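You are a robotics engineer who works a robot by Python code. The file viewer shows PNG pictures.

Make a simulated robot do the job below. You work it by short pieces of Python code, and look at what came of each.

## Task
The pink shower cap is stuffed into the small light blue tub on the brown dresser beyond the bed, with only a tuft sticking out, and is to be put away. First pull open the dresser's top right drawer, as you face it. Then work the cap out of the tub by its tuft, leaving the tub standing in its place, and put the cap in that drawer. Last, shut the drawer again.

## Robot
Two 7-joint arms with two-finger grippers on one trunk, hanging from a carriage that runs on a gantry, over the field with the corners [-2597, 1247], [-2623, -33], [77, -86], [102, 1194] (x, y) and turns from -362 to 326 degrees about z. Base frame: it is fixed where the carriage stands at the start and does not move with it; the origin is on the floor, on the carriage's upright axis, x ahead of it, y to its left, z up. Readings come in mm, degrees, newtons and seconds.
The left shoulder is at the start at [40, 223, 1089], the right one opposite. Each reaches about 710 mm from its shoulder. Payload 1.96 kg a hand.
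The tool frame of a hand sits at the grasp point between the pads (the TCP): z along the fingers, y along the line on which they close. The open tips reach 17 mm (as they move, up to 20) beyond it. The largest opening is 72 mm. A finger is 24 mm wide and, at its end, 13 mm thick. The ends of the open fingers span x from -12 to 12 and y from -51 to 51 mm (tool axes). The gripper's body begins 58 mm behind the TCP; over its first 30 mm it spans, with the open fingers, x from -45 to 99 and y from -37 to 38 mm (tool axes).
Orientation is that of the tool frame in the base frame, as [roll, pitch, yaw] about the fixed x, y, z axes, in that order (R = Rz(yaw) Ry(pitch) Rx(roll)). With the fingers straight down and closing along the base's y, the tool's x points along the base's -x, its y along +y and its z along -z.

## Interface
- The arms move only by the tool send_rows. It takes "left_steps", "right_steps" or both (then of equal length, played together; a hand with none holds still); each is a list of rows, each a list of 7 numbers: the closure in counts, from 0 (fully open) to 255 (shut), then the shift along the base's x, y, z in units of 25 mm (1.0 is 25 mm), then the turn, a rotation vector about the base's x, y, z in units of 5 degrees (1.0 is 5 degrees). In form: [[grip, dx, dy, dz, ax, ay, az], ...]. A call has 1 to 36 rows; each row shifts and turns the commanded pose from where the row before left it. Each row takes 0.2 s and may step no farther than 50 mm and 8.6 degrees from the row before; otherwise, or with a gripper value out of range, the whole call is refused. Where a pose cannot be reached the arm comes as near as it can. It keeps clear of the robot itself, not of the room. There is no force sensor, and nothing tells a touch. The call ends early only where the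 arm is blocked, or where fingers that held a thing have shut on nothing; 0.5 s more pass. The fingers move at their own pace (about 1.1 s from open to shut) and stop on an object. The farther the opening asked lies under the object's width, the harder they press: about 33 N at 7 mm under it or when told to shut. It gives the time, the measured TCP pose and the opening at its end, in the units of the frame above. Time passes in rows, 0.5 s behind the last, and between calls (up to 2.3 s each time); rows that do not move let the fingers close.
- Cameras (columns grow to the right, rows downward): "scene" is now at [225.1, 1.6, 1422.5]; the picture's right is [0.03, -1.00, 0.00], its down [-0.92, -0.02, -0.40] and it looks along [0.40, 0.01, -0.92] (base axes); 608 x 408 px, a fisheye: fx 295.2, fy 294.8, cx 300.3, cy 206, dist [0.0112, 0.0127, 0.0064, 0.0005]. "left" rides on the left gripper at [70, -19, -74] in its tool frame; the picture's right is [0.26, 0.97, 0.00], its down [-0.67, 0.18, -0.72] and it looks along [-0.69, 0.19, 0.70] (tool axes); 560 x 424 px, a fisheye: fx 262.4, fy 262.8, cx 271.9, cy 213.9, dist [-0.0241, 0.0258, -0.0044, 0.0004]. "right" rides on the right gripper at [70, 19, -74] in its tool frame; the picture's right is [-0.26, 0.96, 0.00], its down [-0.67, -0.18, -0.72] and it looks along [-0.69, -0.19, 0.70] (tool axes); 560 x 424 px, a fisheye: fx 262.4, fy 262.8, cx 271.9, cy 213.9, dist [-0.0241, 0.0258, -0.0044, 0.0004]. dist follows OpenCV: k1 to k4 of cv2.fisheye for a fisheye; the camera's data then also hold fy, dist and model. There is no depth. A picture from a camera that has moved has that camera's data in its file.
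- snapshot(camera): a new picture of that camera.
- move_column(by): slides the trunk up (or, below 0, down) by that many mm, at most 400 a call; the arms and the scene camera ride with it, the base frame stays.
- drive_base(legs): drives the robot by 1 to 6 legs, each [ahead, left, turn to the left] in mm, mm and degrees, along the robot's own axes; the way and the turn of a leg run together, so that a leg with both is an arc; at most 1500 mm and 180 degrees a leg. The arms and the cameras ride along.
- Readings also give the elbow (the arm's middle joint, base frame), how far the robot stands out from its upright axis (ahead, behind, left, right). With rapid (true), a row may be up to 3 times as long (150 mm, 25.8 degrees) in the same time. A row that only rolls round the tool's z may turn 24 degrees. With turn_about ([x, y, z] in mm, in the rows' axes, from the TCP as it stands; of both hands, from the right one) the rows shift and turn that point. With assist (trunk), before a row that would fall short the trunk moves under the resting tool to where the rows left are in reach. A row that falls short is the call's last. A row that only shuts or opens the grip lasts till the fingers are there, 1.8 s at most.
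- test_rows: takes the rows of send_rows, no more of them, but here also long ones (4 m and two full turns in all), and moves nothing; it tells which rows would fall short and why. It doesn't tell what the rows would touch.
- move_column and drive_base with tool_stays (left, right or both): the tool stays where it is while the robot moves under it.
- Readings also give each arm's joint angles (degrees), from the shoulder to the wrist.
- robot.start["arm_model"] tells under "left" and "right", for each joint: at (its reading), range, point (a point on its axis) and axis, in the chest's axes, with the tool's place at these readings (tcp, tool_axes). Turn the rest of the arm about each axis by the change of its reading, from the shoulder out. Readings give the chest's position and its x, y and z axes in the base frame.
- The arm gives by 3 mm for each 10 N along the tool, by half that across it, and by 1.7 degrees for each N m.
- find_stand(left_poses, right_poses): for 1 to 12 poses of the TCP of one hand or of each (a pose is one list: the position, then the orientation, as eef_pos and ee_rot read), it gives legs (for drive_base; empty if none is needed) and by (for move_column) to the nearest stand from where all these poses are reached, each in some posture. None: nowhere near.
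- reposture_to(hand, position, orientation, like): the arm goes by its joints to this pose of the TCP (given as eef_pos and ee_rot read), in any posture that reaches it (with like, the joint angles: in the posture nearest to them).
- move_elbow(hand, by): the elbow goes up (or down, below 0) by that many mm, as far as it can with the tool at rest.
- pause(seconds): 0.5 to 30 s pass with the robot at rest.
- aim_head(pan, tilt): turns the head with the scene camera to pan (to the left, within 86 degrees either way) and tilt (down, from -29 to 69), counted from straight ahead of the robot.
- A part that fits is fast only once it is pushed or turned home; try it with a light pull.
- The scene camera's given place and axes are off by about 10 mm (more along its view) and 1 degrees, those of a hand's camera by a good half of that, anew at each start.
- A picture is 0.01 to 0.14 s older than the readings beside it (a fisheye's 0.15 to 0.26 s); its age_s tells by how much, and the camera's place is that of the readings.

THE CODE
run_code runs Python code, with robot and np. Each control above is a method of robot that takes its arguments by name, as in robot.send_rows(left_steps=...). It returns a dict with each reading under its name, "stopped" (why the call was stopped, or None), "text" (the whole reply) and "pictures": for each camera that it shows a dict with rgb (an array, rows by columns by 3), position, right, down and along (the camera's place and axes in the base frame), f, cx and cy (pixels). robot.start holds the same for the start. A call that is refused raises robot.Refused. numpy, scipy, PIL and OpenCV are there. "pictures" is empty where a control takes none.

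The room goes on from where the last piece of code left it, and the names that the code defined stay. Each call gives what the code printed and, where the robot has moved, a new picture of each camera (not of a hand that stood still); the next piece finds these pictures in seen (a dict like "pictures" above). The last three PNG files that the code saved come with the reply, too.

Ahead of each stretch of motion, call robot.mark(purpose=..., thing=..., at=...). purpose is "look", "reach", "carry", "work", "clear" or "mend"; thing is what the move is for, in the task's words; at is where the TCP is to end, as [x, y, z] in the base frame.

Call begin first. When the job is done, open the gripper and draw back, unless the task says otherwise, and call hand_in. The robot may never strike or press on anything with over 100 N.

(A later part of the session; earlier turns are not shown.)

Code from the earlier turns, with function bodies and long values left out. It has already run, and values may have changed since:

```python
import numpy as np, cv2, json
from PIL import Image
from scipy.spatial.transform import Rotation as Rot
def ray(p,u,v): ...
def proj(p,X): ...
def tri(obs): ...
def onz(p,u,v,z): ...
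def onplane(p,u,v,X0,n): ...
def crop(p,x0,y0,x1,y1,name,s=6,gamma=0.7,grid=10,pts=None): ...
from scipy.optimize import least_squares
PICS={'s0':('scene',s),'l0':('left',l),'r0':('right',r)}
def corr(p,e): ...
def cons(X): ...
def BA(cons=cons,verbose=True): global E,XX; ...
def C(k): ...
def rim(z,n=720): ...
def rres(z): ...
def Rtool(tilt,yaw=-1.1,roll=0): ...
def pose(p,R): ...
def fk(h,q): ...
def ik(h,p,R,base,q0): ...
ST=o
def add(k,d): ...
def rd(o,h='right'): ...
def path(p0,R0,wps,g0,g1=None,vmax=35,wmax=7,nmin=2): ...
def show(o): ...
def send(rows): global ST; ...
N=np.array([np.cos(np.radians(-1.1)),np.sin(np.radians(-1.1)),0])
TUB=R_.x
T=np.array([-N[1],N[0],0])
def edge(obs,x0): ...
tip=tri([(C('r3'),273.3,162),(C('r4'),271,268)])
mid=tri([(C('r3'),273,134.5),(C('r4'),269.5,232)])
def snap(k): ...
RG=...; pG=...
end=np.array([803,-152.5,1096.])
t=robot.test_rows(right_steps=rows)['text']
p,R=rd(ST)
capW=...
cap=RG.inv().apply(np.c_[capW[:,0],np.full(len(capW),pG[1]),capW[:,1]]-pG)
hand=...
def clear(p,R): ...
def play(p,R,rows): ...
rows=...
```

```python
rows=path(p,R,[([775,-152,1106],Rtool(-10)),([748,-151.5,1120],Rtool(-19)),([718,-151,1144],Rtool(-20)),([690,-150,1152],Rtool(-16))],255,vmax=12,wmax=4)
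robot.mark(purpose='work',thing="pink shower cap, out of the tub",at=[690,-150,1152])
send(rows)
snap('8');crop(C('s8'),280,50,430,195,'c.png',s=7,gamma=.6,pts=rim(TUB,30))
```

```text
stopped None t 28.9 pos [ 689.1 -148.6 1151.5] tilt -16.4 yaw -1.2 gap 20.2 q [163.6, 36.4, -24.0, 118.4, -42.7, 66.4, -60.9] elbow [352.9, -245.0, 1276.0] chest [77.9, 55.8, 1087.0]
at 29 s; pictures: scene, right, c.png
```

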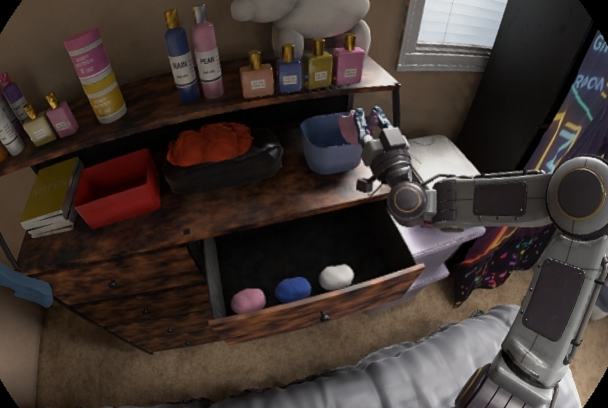

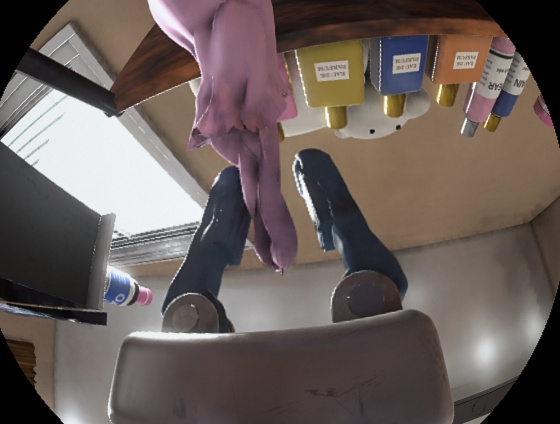

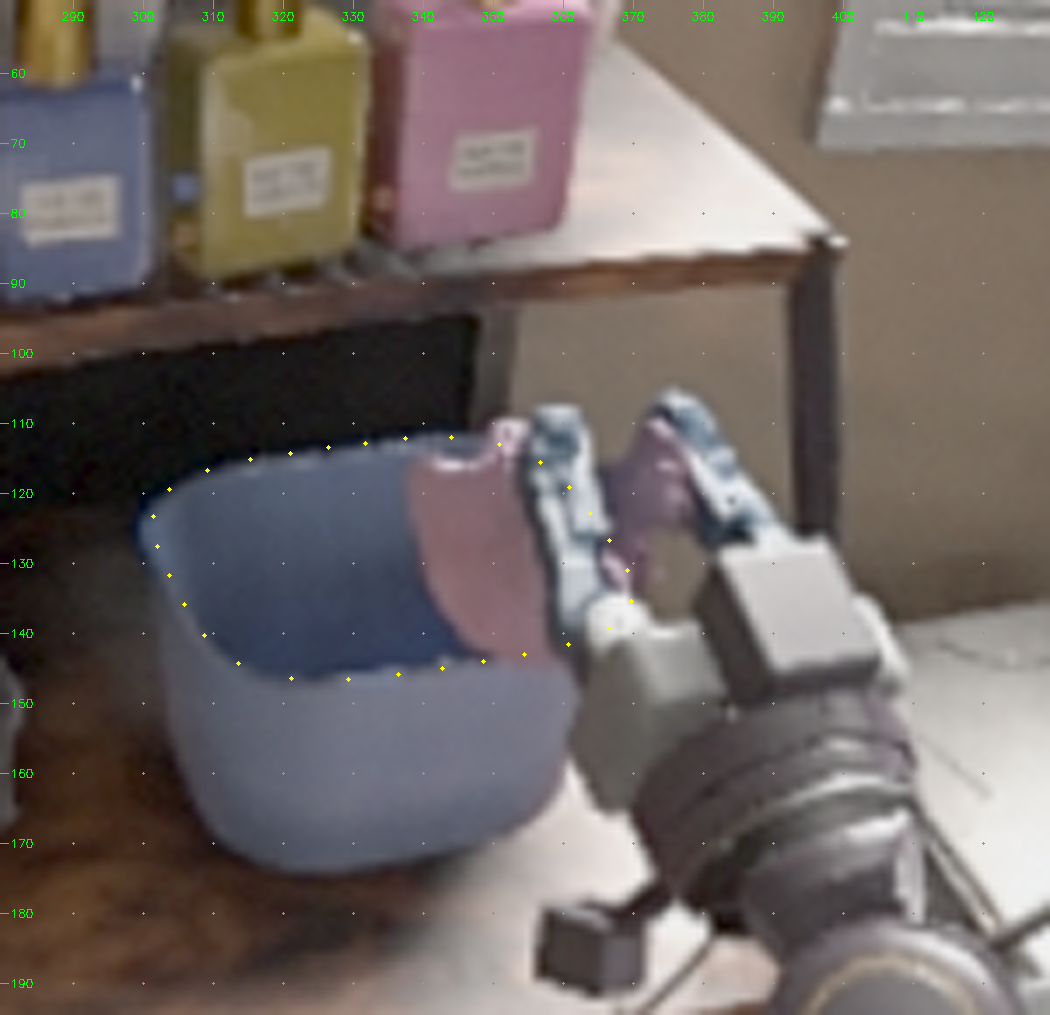

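```python
p,R=rd(ST)
rows=path(p,R,[([655,-153,1130],Rtool(5)),([640,-160,1070],Rtool(35)),([640,-170,975],Rtool(66))],255,vmax=28,wmax=6.5)
print(min(min(min(x) for x in clear(pp,RR)) for pp,RR in play(p,R,rows)))
t=robot.test_rows(right_steps=rows)['text'];print(len(rows),t)
if t.startswith('every'):
    robot.mark(purpose='carry',thing="pink shower cap, into the top right drawer",at=[655,-172,820])
    send(rows)
    snap('9');crop(C('s9'),260,140,440,330,'c.png',s=5,gamma=.45)
    crop(C('r9'),0,0,560,300,'b.png',s=2,gamma=.45,grid=20)
```

```text
35
15 every row is in reach
stopped None t 32.4 pos [ 641.2 -171.5  975.5] tilt 66.0 yaw -0.7 gap 19.5 q [145.8, 2.7, -44.3, 104.7, -26.7, -19.9, 6.2] elbow [372.0, -88.6, 1293.1] chest [77.9, 56.7, 1088.7]
at 32 s; pictures: scene, right, c.png, b.png
```

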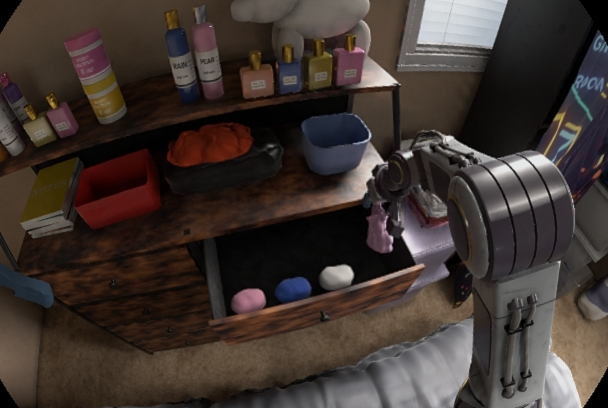

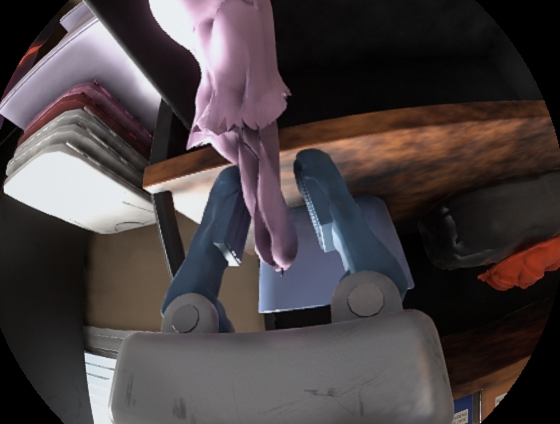

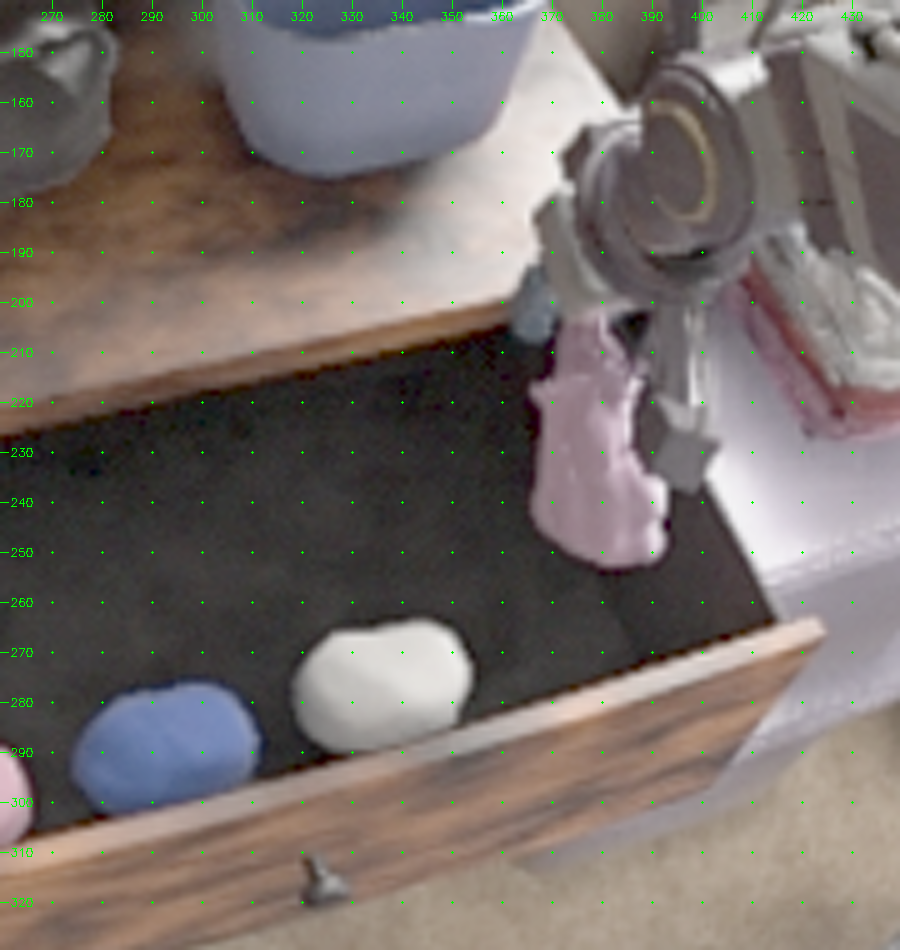

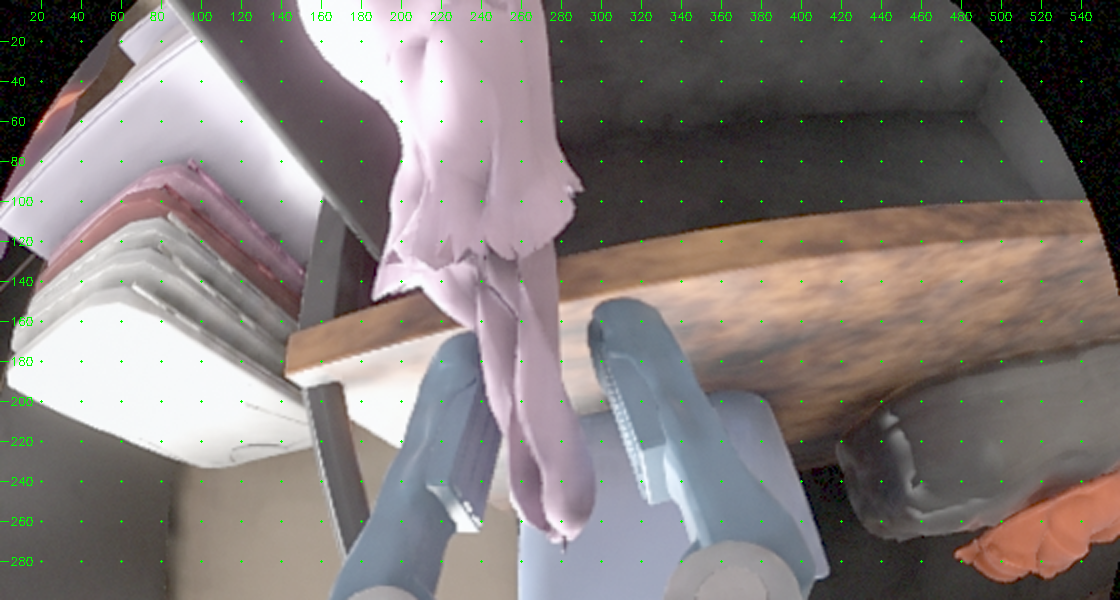

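```python
def edgeX(obs,x0):
    def f(z):
        A=np.array([600,z[0],z[1]]);o=[]
        for k,u,v in obs:
            oo,rr=ray(C(k),u,v);n=np.cross(rr,N);o.append((A-oo)@n/np.linalg.norm(n))
        return o
    o=least_squares(f,x0);return o.x.round(1),o.fun.round(1)
w=edgeX([('r9',90,2),('r9',124,45),('r9',165,97),('r9',188,123),('s3',383,202),('s3',414,263),('s9',414,263)],[-230,880]);print('wall top',w)
print('floor right edge',[onplane(C('s3'),u,v,[600,w[0][0],0],T).tolist() for u,v in[(370,232),(378,250),(386,267)]])
print('back left floor corner',onplane(C('r9'),487,56,[600,214,0],T))
for z in(700,720,740):print(z,[onz(C('r9'),u,v,z).tolist() for u,v in[(300,72),(360,62),(420,57),(487,56)]])
print('topFR',tri([(C('r9'),142,187),(C('s3'),401.5,188.5)]))
print('top edge',[onz(C('r9'),u,v,917.5).tolist() for u,v in[(200,171),(290,148),(400,128)]])
print('spurL',tri([(C('r9'),290,95),(C('s9'),365.5,216)]))
print('bulge',tri([(C('r9'),160,25),(C('s9'),393,237)]))
print('cap bottom',[onplane(C('s9'),u,v,[0,y,0],[0,1,0]).tolist() for u,v,y in[(366.5,244,-150),(379,252,-172),(392,250,-195)]])
ims=[robot.snapshot(camera='scene')['pictures']['scene']['rgb'].astype(float) for _ in range(6)]
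q=dict(C('s9'));q['rgb']=np.clip(np.mean(ims,0)*4,0,255).astype(np.uint8)
crop(q,190,180,440,340,'c.png',s=5,gamma=.8)
```

```text
wall top (array([-246. ,  858.9]), array([ 0.2,  0.1, -0.3,  1. , -3.6,  1.3,  1.2]))
floor right edge [[712.5, -248.2, 707.6], [648.5, -246.9, 702.7], [589.1, -245.8, 702.1]]
back left floor corner [813.8 209.9 696.9]
700 [[807.7, -137.4, 700.0], [808.7, -43.1, 700.0], [810.6, 61.3, 700.0], [811.1, 206.4, 700.0]]
720 [[790.9, -138.1, 720.0], [791.9, -49.8, 720.0], [793.7, 48.1, 720.0], [794.2, 184.0, 720.0]]
740 [[774.2, -138.7, 740.0], [775.2, -56.4, 740.0], [776.8, 34.8, 740.0], [777.3, 161.6, 740.0]]
topFR (array([ 692.7, -287.9,  913.5]), [0.2, 0.2])
top edge [[688.6, -228.5, 917.5], [687.7, -161.7, 917.5], [687.8, -84.9, 917.5]]
spurL (array([ 629.9, -152.2,  928.7]), [0.9, 0.9])
bulge (array([ 592.6, -215.1,  872. ]), [5.1, 5.1])
cap bottom [[592.9, -150.0, 870.3], [566.7, -172.0, 864.4], [553.4, -195.0, 882.5]]
at 32 s; pictures: c.png
```

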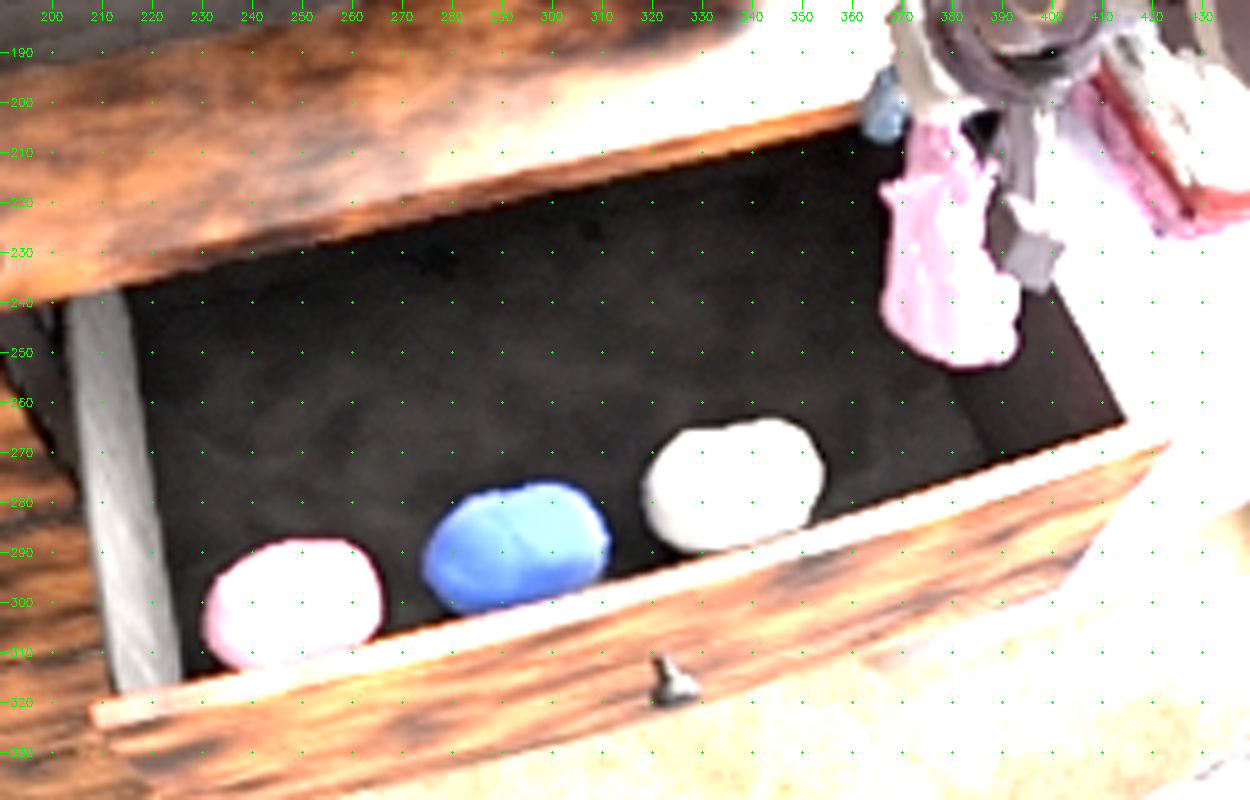

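```python
p,R=rd(ST)
end=np.array([646,-182,818.])
rows=path(p,R,[([644,-180,890],Rtool(69)),(end,Rtool(73))],255,vmax=22)
t=robot.test_rows(right_steps=rows)['text'];print(len(rows),t)
if t.startswith('every'):
    robot.mark(purpose='carry',thing="pink shower cap, into the top right drawer",at=end.tolist())
    o=send(rows)
    snap('10');crop(C('s10'),260,140,440,330,'a.png',s=4,gamma=.45)
    crop(C('r10'),0,0,560,340,'b.png',s=2,gamma=.6,grid=0)
    if not o['stopped'] and np.linalg.norm(rd(o)[0]-end)<8:
        robot.mark(purpose='clear',thing="pink shower cap",at=end.tolist())
        send([[60,0,0,0,0,0,0]])
        snap('11');crop(C('s11'),260,140,440,330,'c.png',s=4,gamma=.45)
```

```text
10 every row is in reach
stopped None t 34.9 pos [ 645.  -180.3  816.9] tilt 72.9 yaw -0.8 gap 19.5 q [121.1, 14.6, -34.8, 93.7, -23.2, -9.6, 7.1] elbow [446.6, -107.1, 1197.7] chest [77.9, 56.7, 1088.7]
stopped None t 35.9 pos [ 645.  -180.3  816.9] tilt 72.9 yaw -0.8 gap 55.5 q [121.1, 14.6, -34.8, 93.7, -23.2, -9.6, 7.1] elbow [446.6, -107.1, 1197.7] chest [77.9, 56.7, 1088.7]
at 36 s; pictures: scene, right, a.png, b.png, c.png
```

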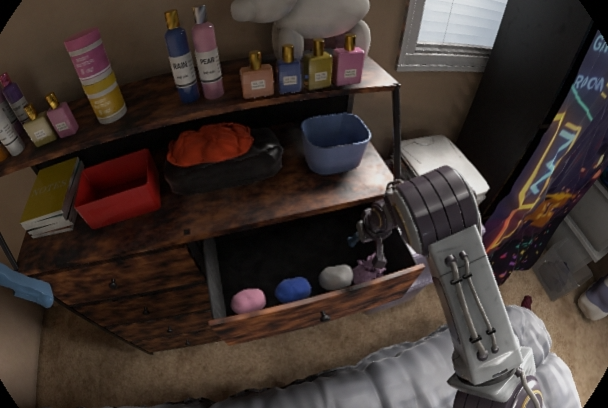

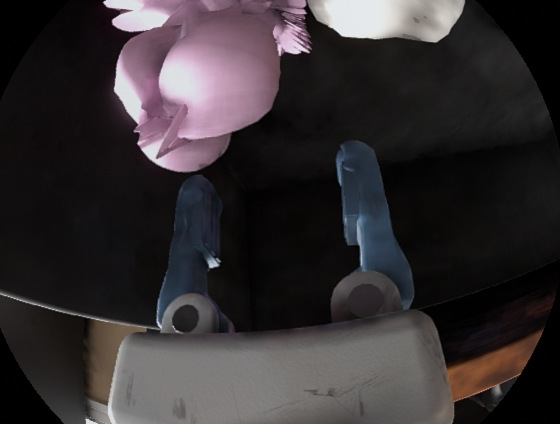

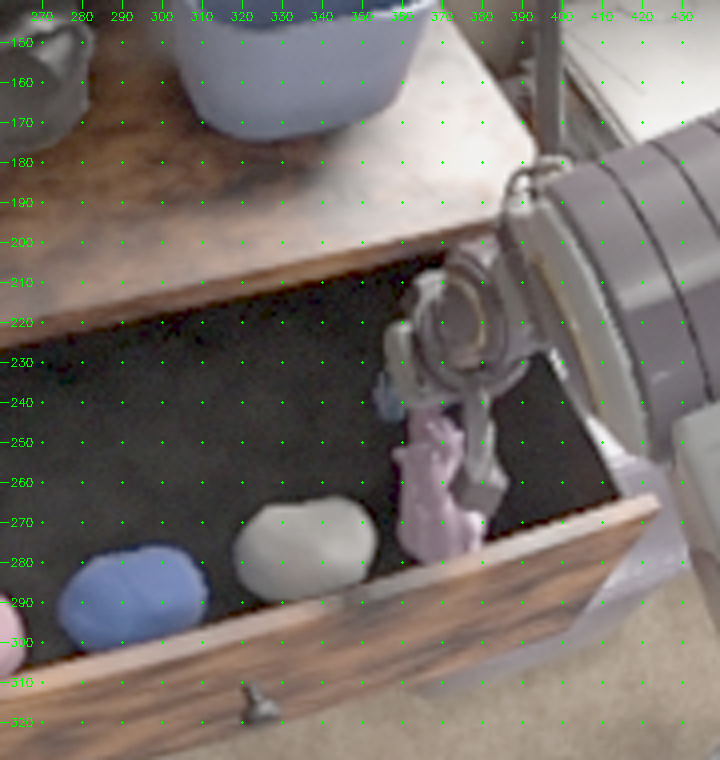

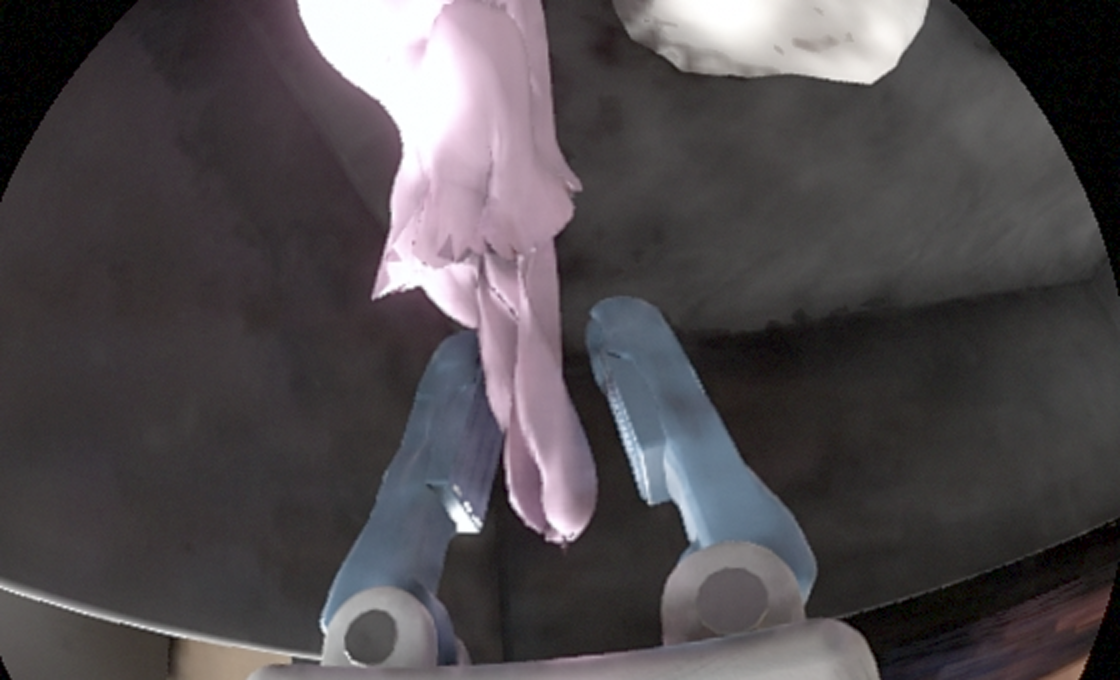

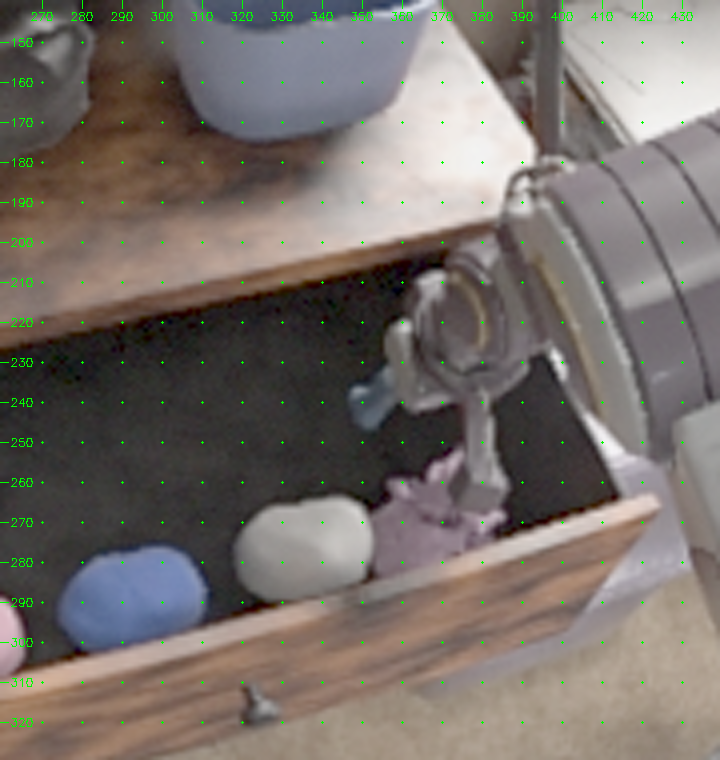

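```python
p,R=rd(ST)
print('knob now',onz(C('s11'),324.5,317.5,798))
end=np.array([473,-13,801.])
rows=path(p,R,[([636,-176,905],Rtool(72)),([565,-105,945],Rtool(72)),([474,-20,915],Rtool(73)),([465,-13,835],Rtool(56)),(end,Rtool(43))],100,vmax=33,wmax=6)
for pp,RR in play(p,R,rows):
    W=(RR.apply(hand)+pp)[:,[0,2]].astype(np.float32)
    print(pp.round(),[round(-cv2.pointPolygonTest(W,pt,True)) for pt in[(496,878),(510,878),(688,917),(688,900)]])
t=robot.test_rows(right_steps=rows)['text'];print(len(rows),t)
```

```text
knob now [477.6 -12.3 798. ]
[ 645. -180.  832.] [28, 15, 22, 17]
[ 643. -180.  857.] [36, 26, 21, 32]
[ 640. -178.  888.] [56, 50, 43, 38]
[ 635. -175.  908.] [72, 65, 41, 40]
[ 620. -161.  924.] [80, 76, 54, 55]
[ 597. -138.  937.] [88, 89, 77, 81]
[ 573. -113.  944.] [88, 77, 103, 106]
[550. -91. 944.] [70, 61, 125, 128]
[524. -66. 939.] [50, 45, 151, 153]
[498. -42. 932.] [35, 35, 176, 178]
[479. -25. 921.] [27, 35, 195, 196]
[472. -18. 908.] [20, 30, 200, 202]
[468. -15. 881.] [14, 28, 204, 207]
[465. -13. 850.] [28, 40, 212, 214]
[465. -13. 829.] [37, 49, 221, 220]
[468. -13. 813.] [34, 48, 227, 223]
[471. -13. 804.] [34, 48, 230, 223]
[473. -13. 801.] [35, 49, 230, 223]
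18 every row is in reach
at 36 s; pictures: scene
```

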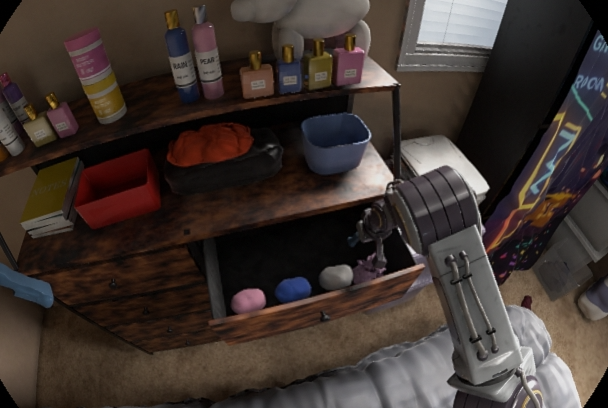

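```python
robot.mark(purpose='reach',thing="knob of the dresser's top right drawer",at=end.tolist())
send(rows)
snap('12');crop(C('s12'),190,90,440,350,'c.png',s=4,gamma=.5)
```

```text
stopped None t 40.0 pos [473.4 -15.1 802.3] tilt 43.4 yaw -1.3 gap 43.8 q [112.1, -23.4, 17.0, 135.9, 61.6, 40.2, 88.4] elbow [367.3, 72.9, 1150.4] chest [77.8, 56.7, 1088.8]
at 40 s; pictures: scene, right, c.png
```

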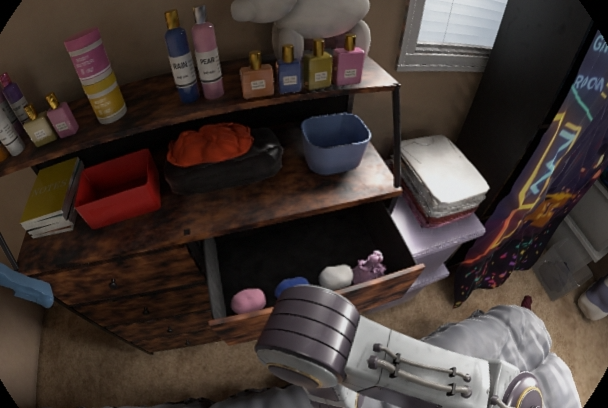

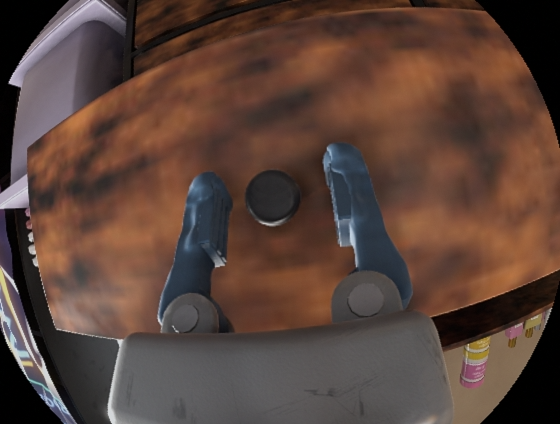

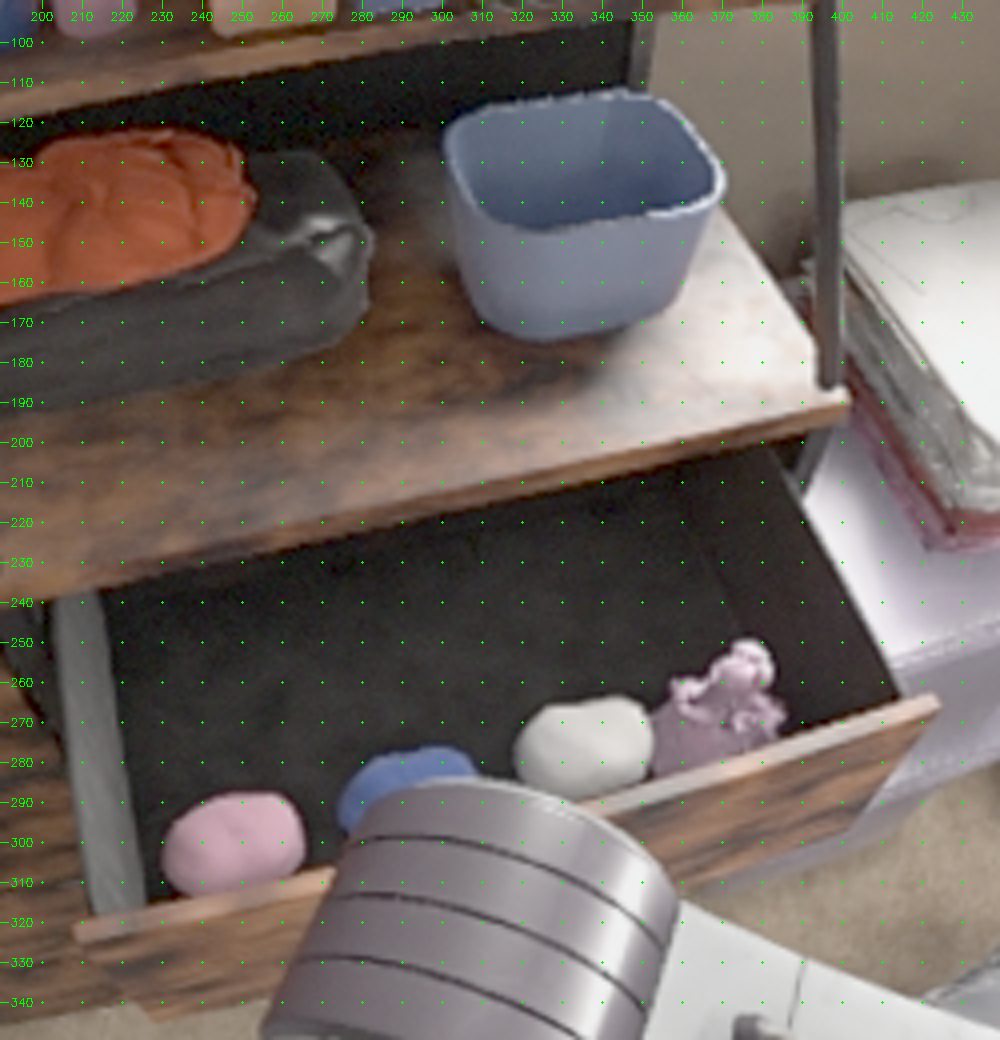

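```python
top=tri([(C('r11'),205,85),(C('s12'),377,254)]);print('cap top',top,'closed knob by scene',onz(C('s1'),301,245,798))
if top[0][2]<850:
    p,R=rd(ST)
    end=p+201*N+[0,0.5,0]
    rows=[[255,0,0,0,0,0,0]]+path(p,R,[(end-10*N,R)],255,vmax=18)+[[255]+(d*N/25).tolist()+[0,0,0] for d in(4.5,3.5,2)]
    t=robot.test_rows(right_steps=rows)['text'];print(len(rows),t)
    if t.startswith('every'):
        robot.mark(purpose='work',thing="the dresser's top right drawer",at=end.tolist())
        send(rows)
```

```text
cap top (array([ 571.1, -171.8,  841.6]), [3.7, 3.7]) closed knob by scene [677.8 -17.5 798. ]
17 every row is in reach
stopped None t 44.7 pos [672.  -20.2 800.1] tilt 43.6 yaw -1.4 gap 18.4 q [114.1, 6.1, 2.0, 96.3, 20.8, 25.9, 21.2] elbow [444.4, -47.6, 1169.7] chest [78.4, 54.8, 1087.6]
at 45 s; pictures: scene, right
```

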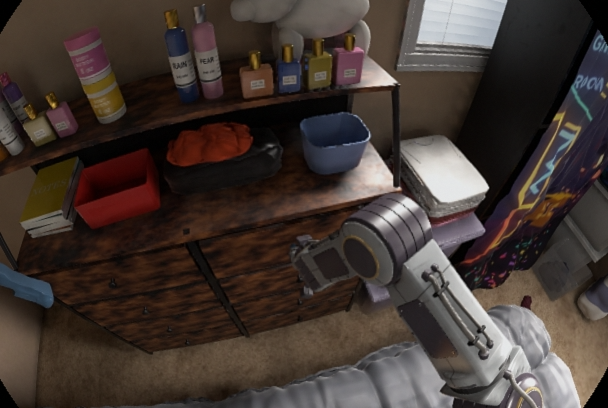

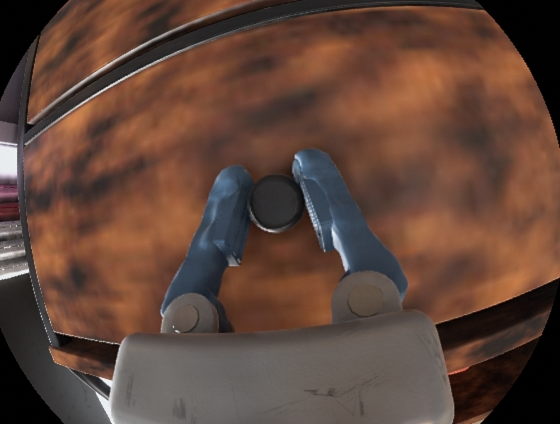

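```python
snap('13')
def side(ps,box,name,s=4,g=.6):
    x0,y0,x1,y1=box
    im=np.concatenate([cv2.resize((255*(p['rgb'][y0:y1,x0:x1]/255.)**g).astype(np.uint8),None,fx=s,fy=s,interpolation=cv2.INTER_CUBIC) for p in ps],0);Image.fromarray(im).save(name)
side([PICS['s12'][1],seen['scene'],PICS['s13'][1]],(150,0,410,115),'a.png')
```

```text
at 45 s; pictures: a.png
```

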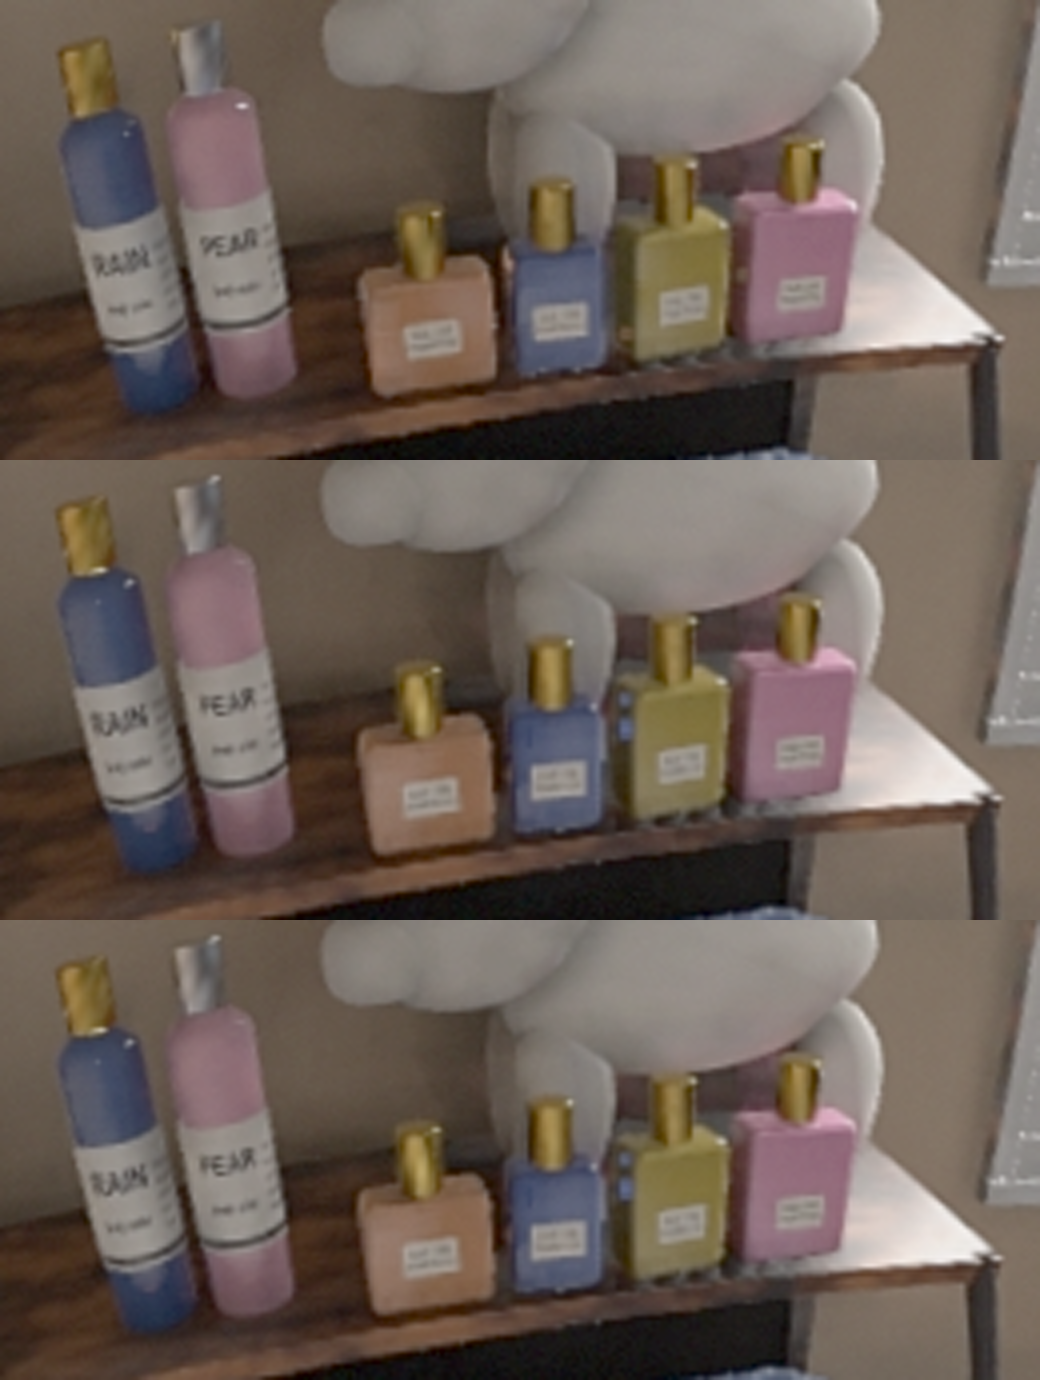

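```python
p,R=rd(ST)
end=np.array([575,-45,875.])
rows=[[0,0,0,0,0,0,0]]+path(p,R,[(p+[-40,0,28],R),(end,Rtool(47))],0,vmax=30)
t=robot.test_rows(right_steps=rows)['text'];print(len(rows),t)
if t.startswith('every'):
    robot.mark(purpose='clear',thing="knob of the dresser's top right drawer",at=end.tolist())
    send(rows)
    snap('14')
    side([PICS['s1'][1],PICS['s2'][1],PICS['s14'][1]],(170,100,420,300),'a.png',s=2.5)
    crop(C('r14'),200,40,400,200,'b.png',s=4,pts=[XX['k1R']])
```

```text
8 every row is in reach
stopped None t 47.6 pos [576.9 -41.2 877.3] tilt 46.7 yaw -1.0 gap 72.1 q [138.1, 6.7, 4.1, 128.9, 26.3, 30.3, 27.4] elbow [393.0, -70.5, 1262.8] chest [77.9, 55.9, 1089.1]
at 48 s; pictures: scene, right, a.png, b.png
```

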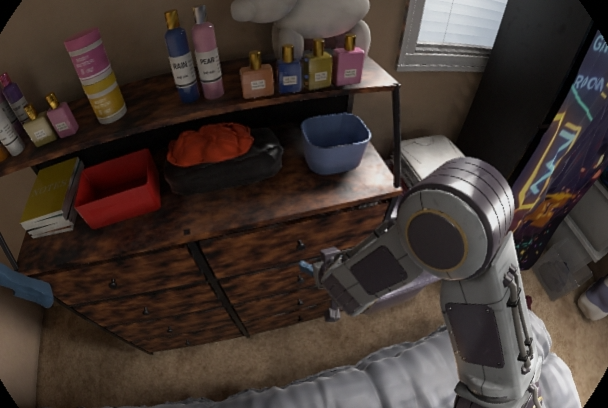

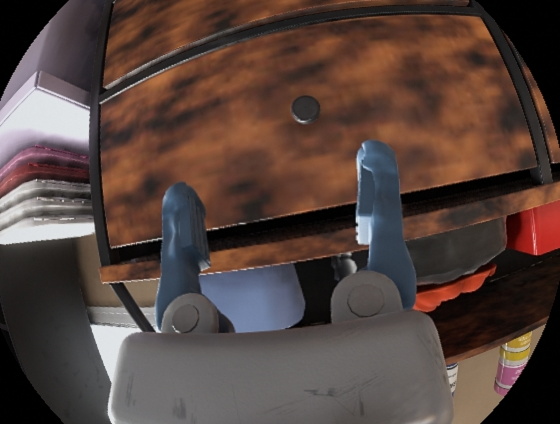

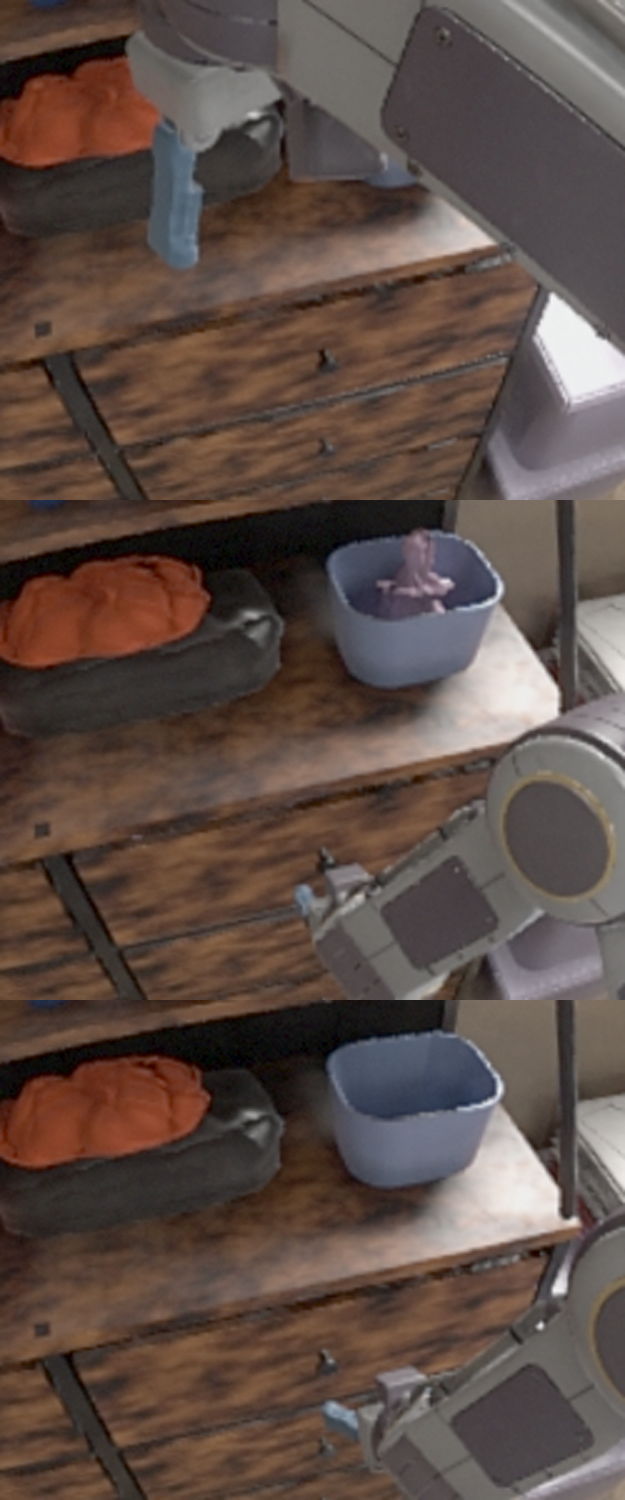

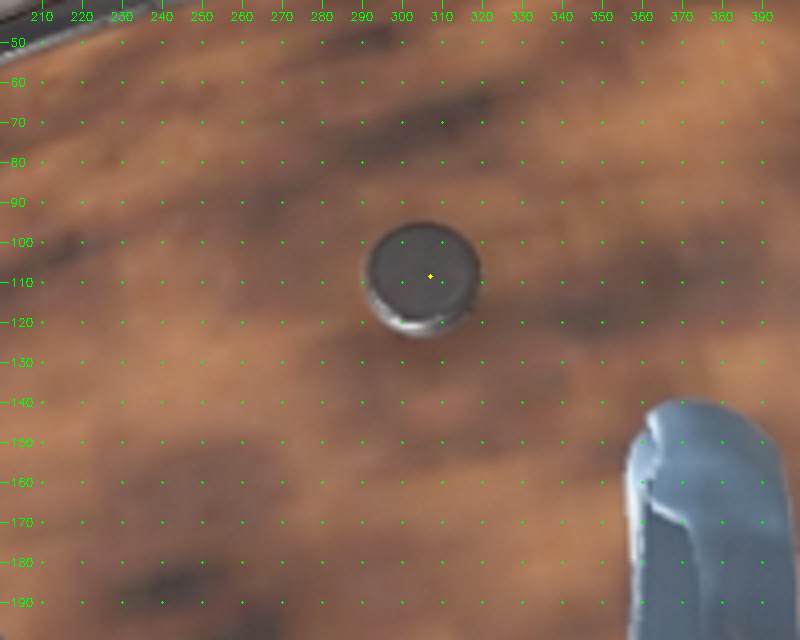

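Request:
hand_in()

```text
Handed in.
```

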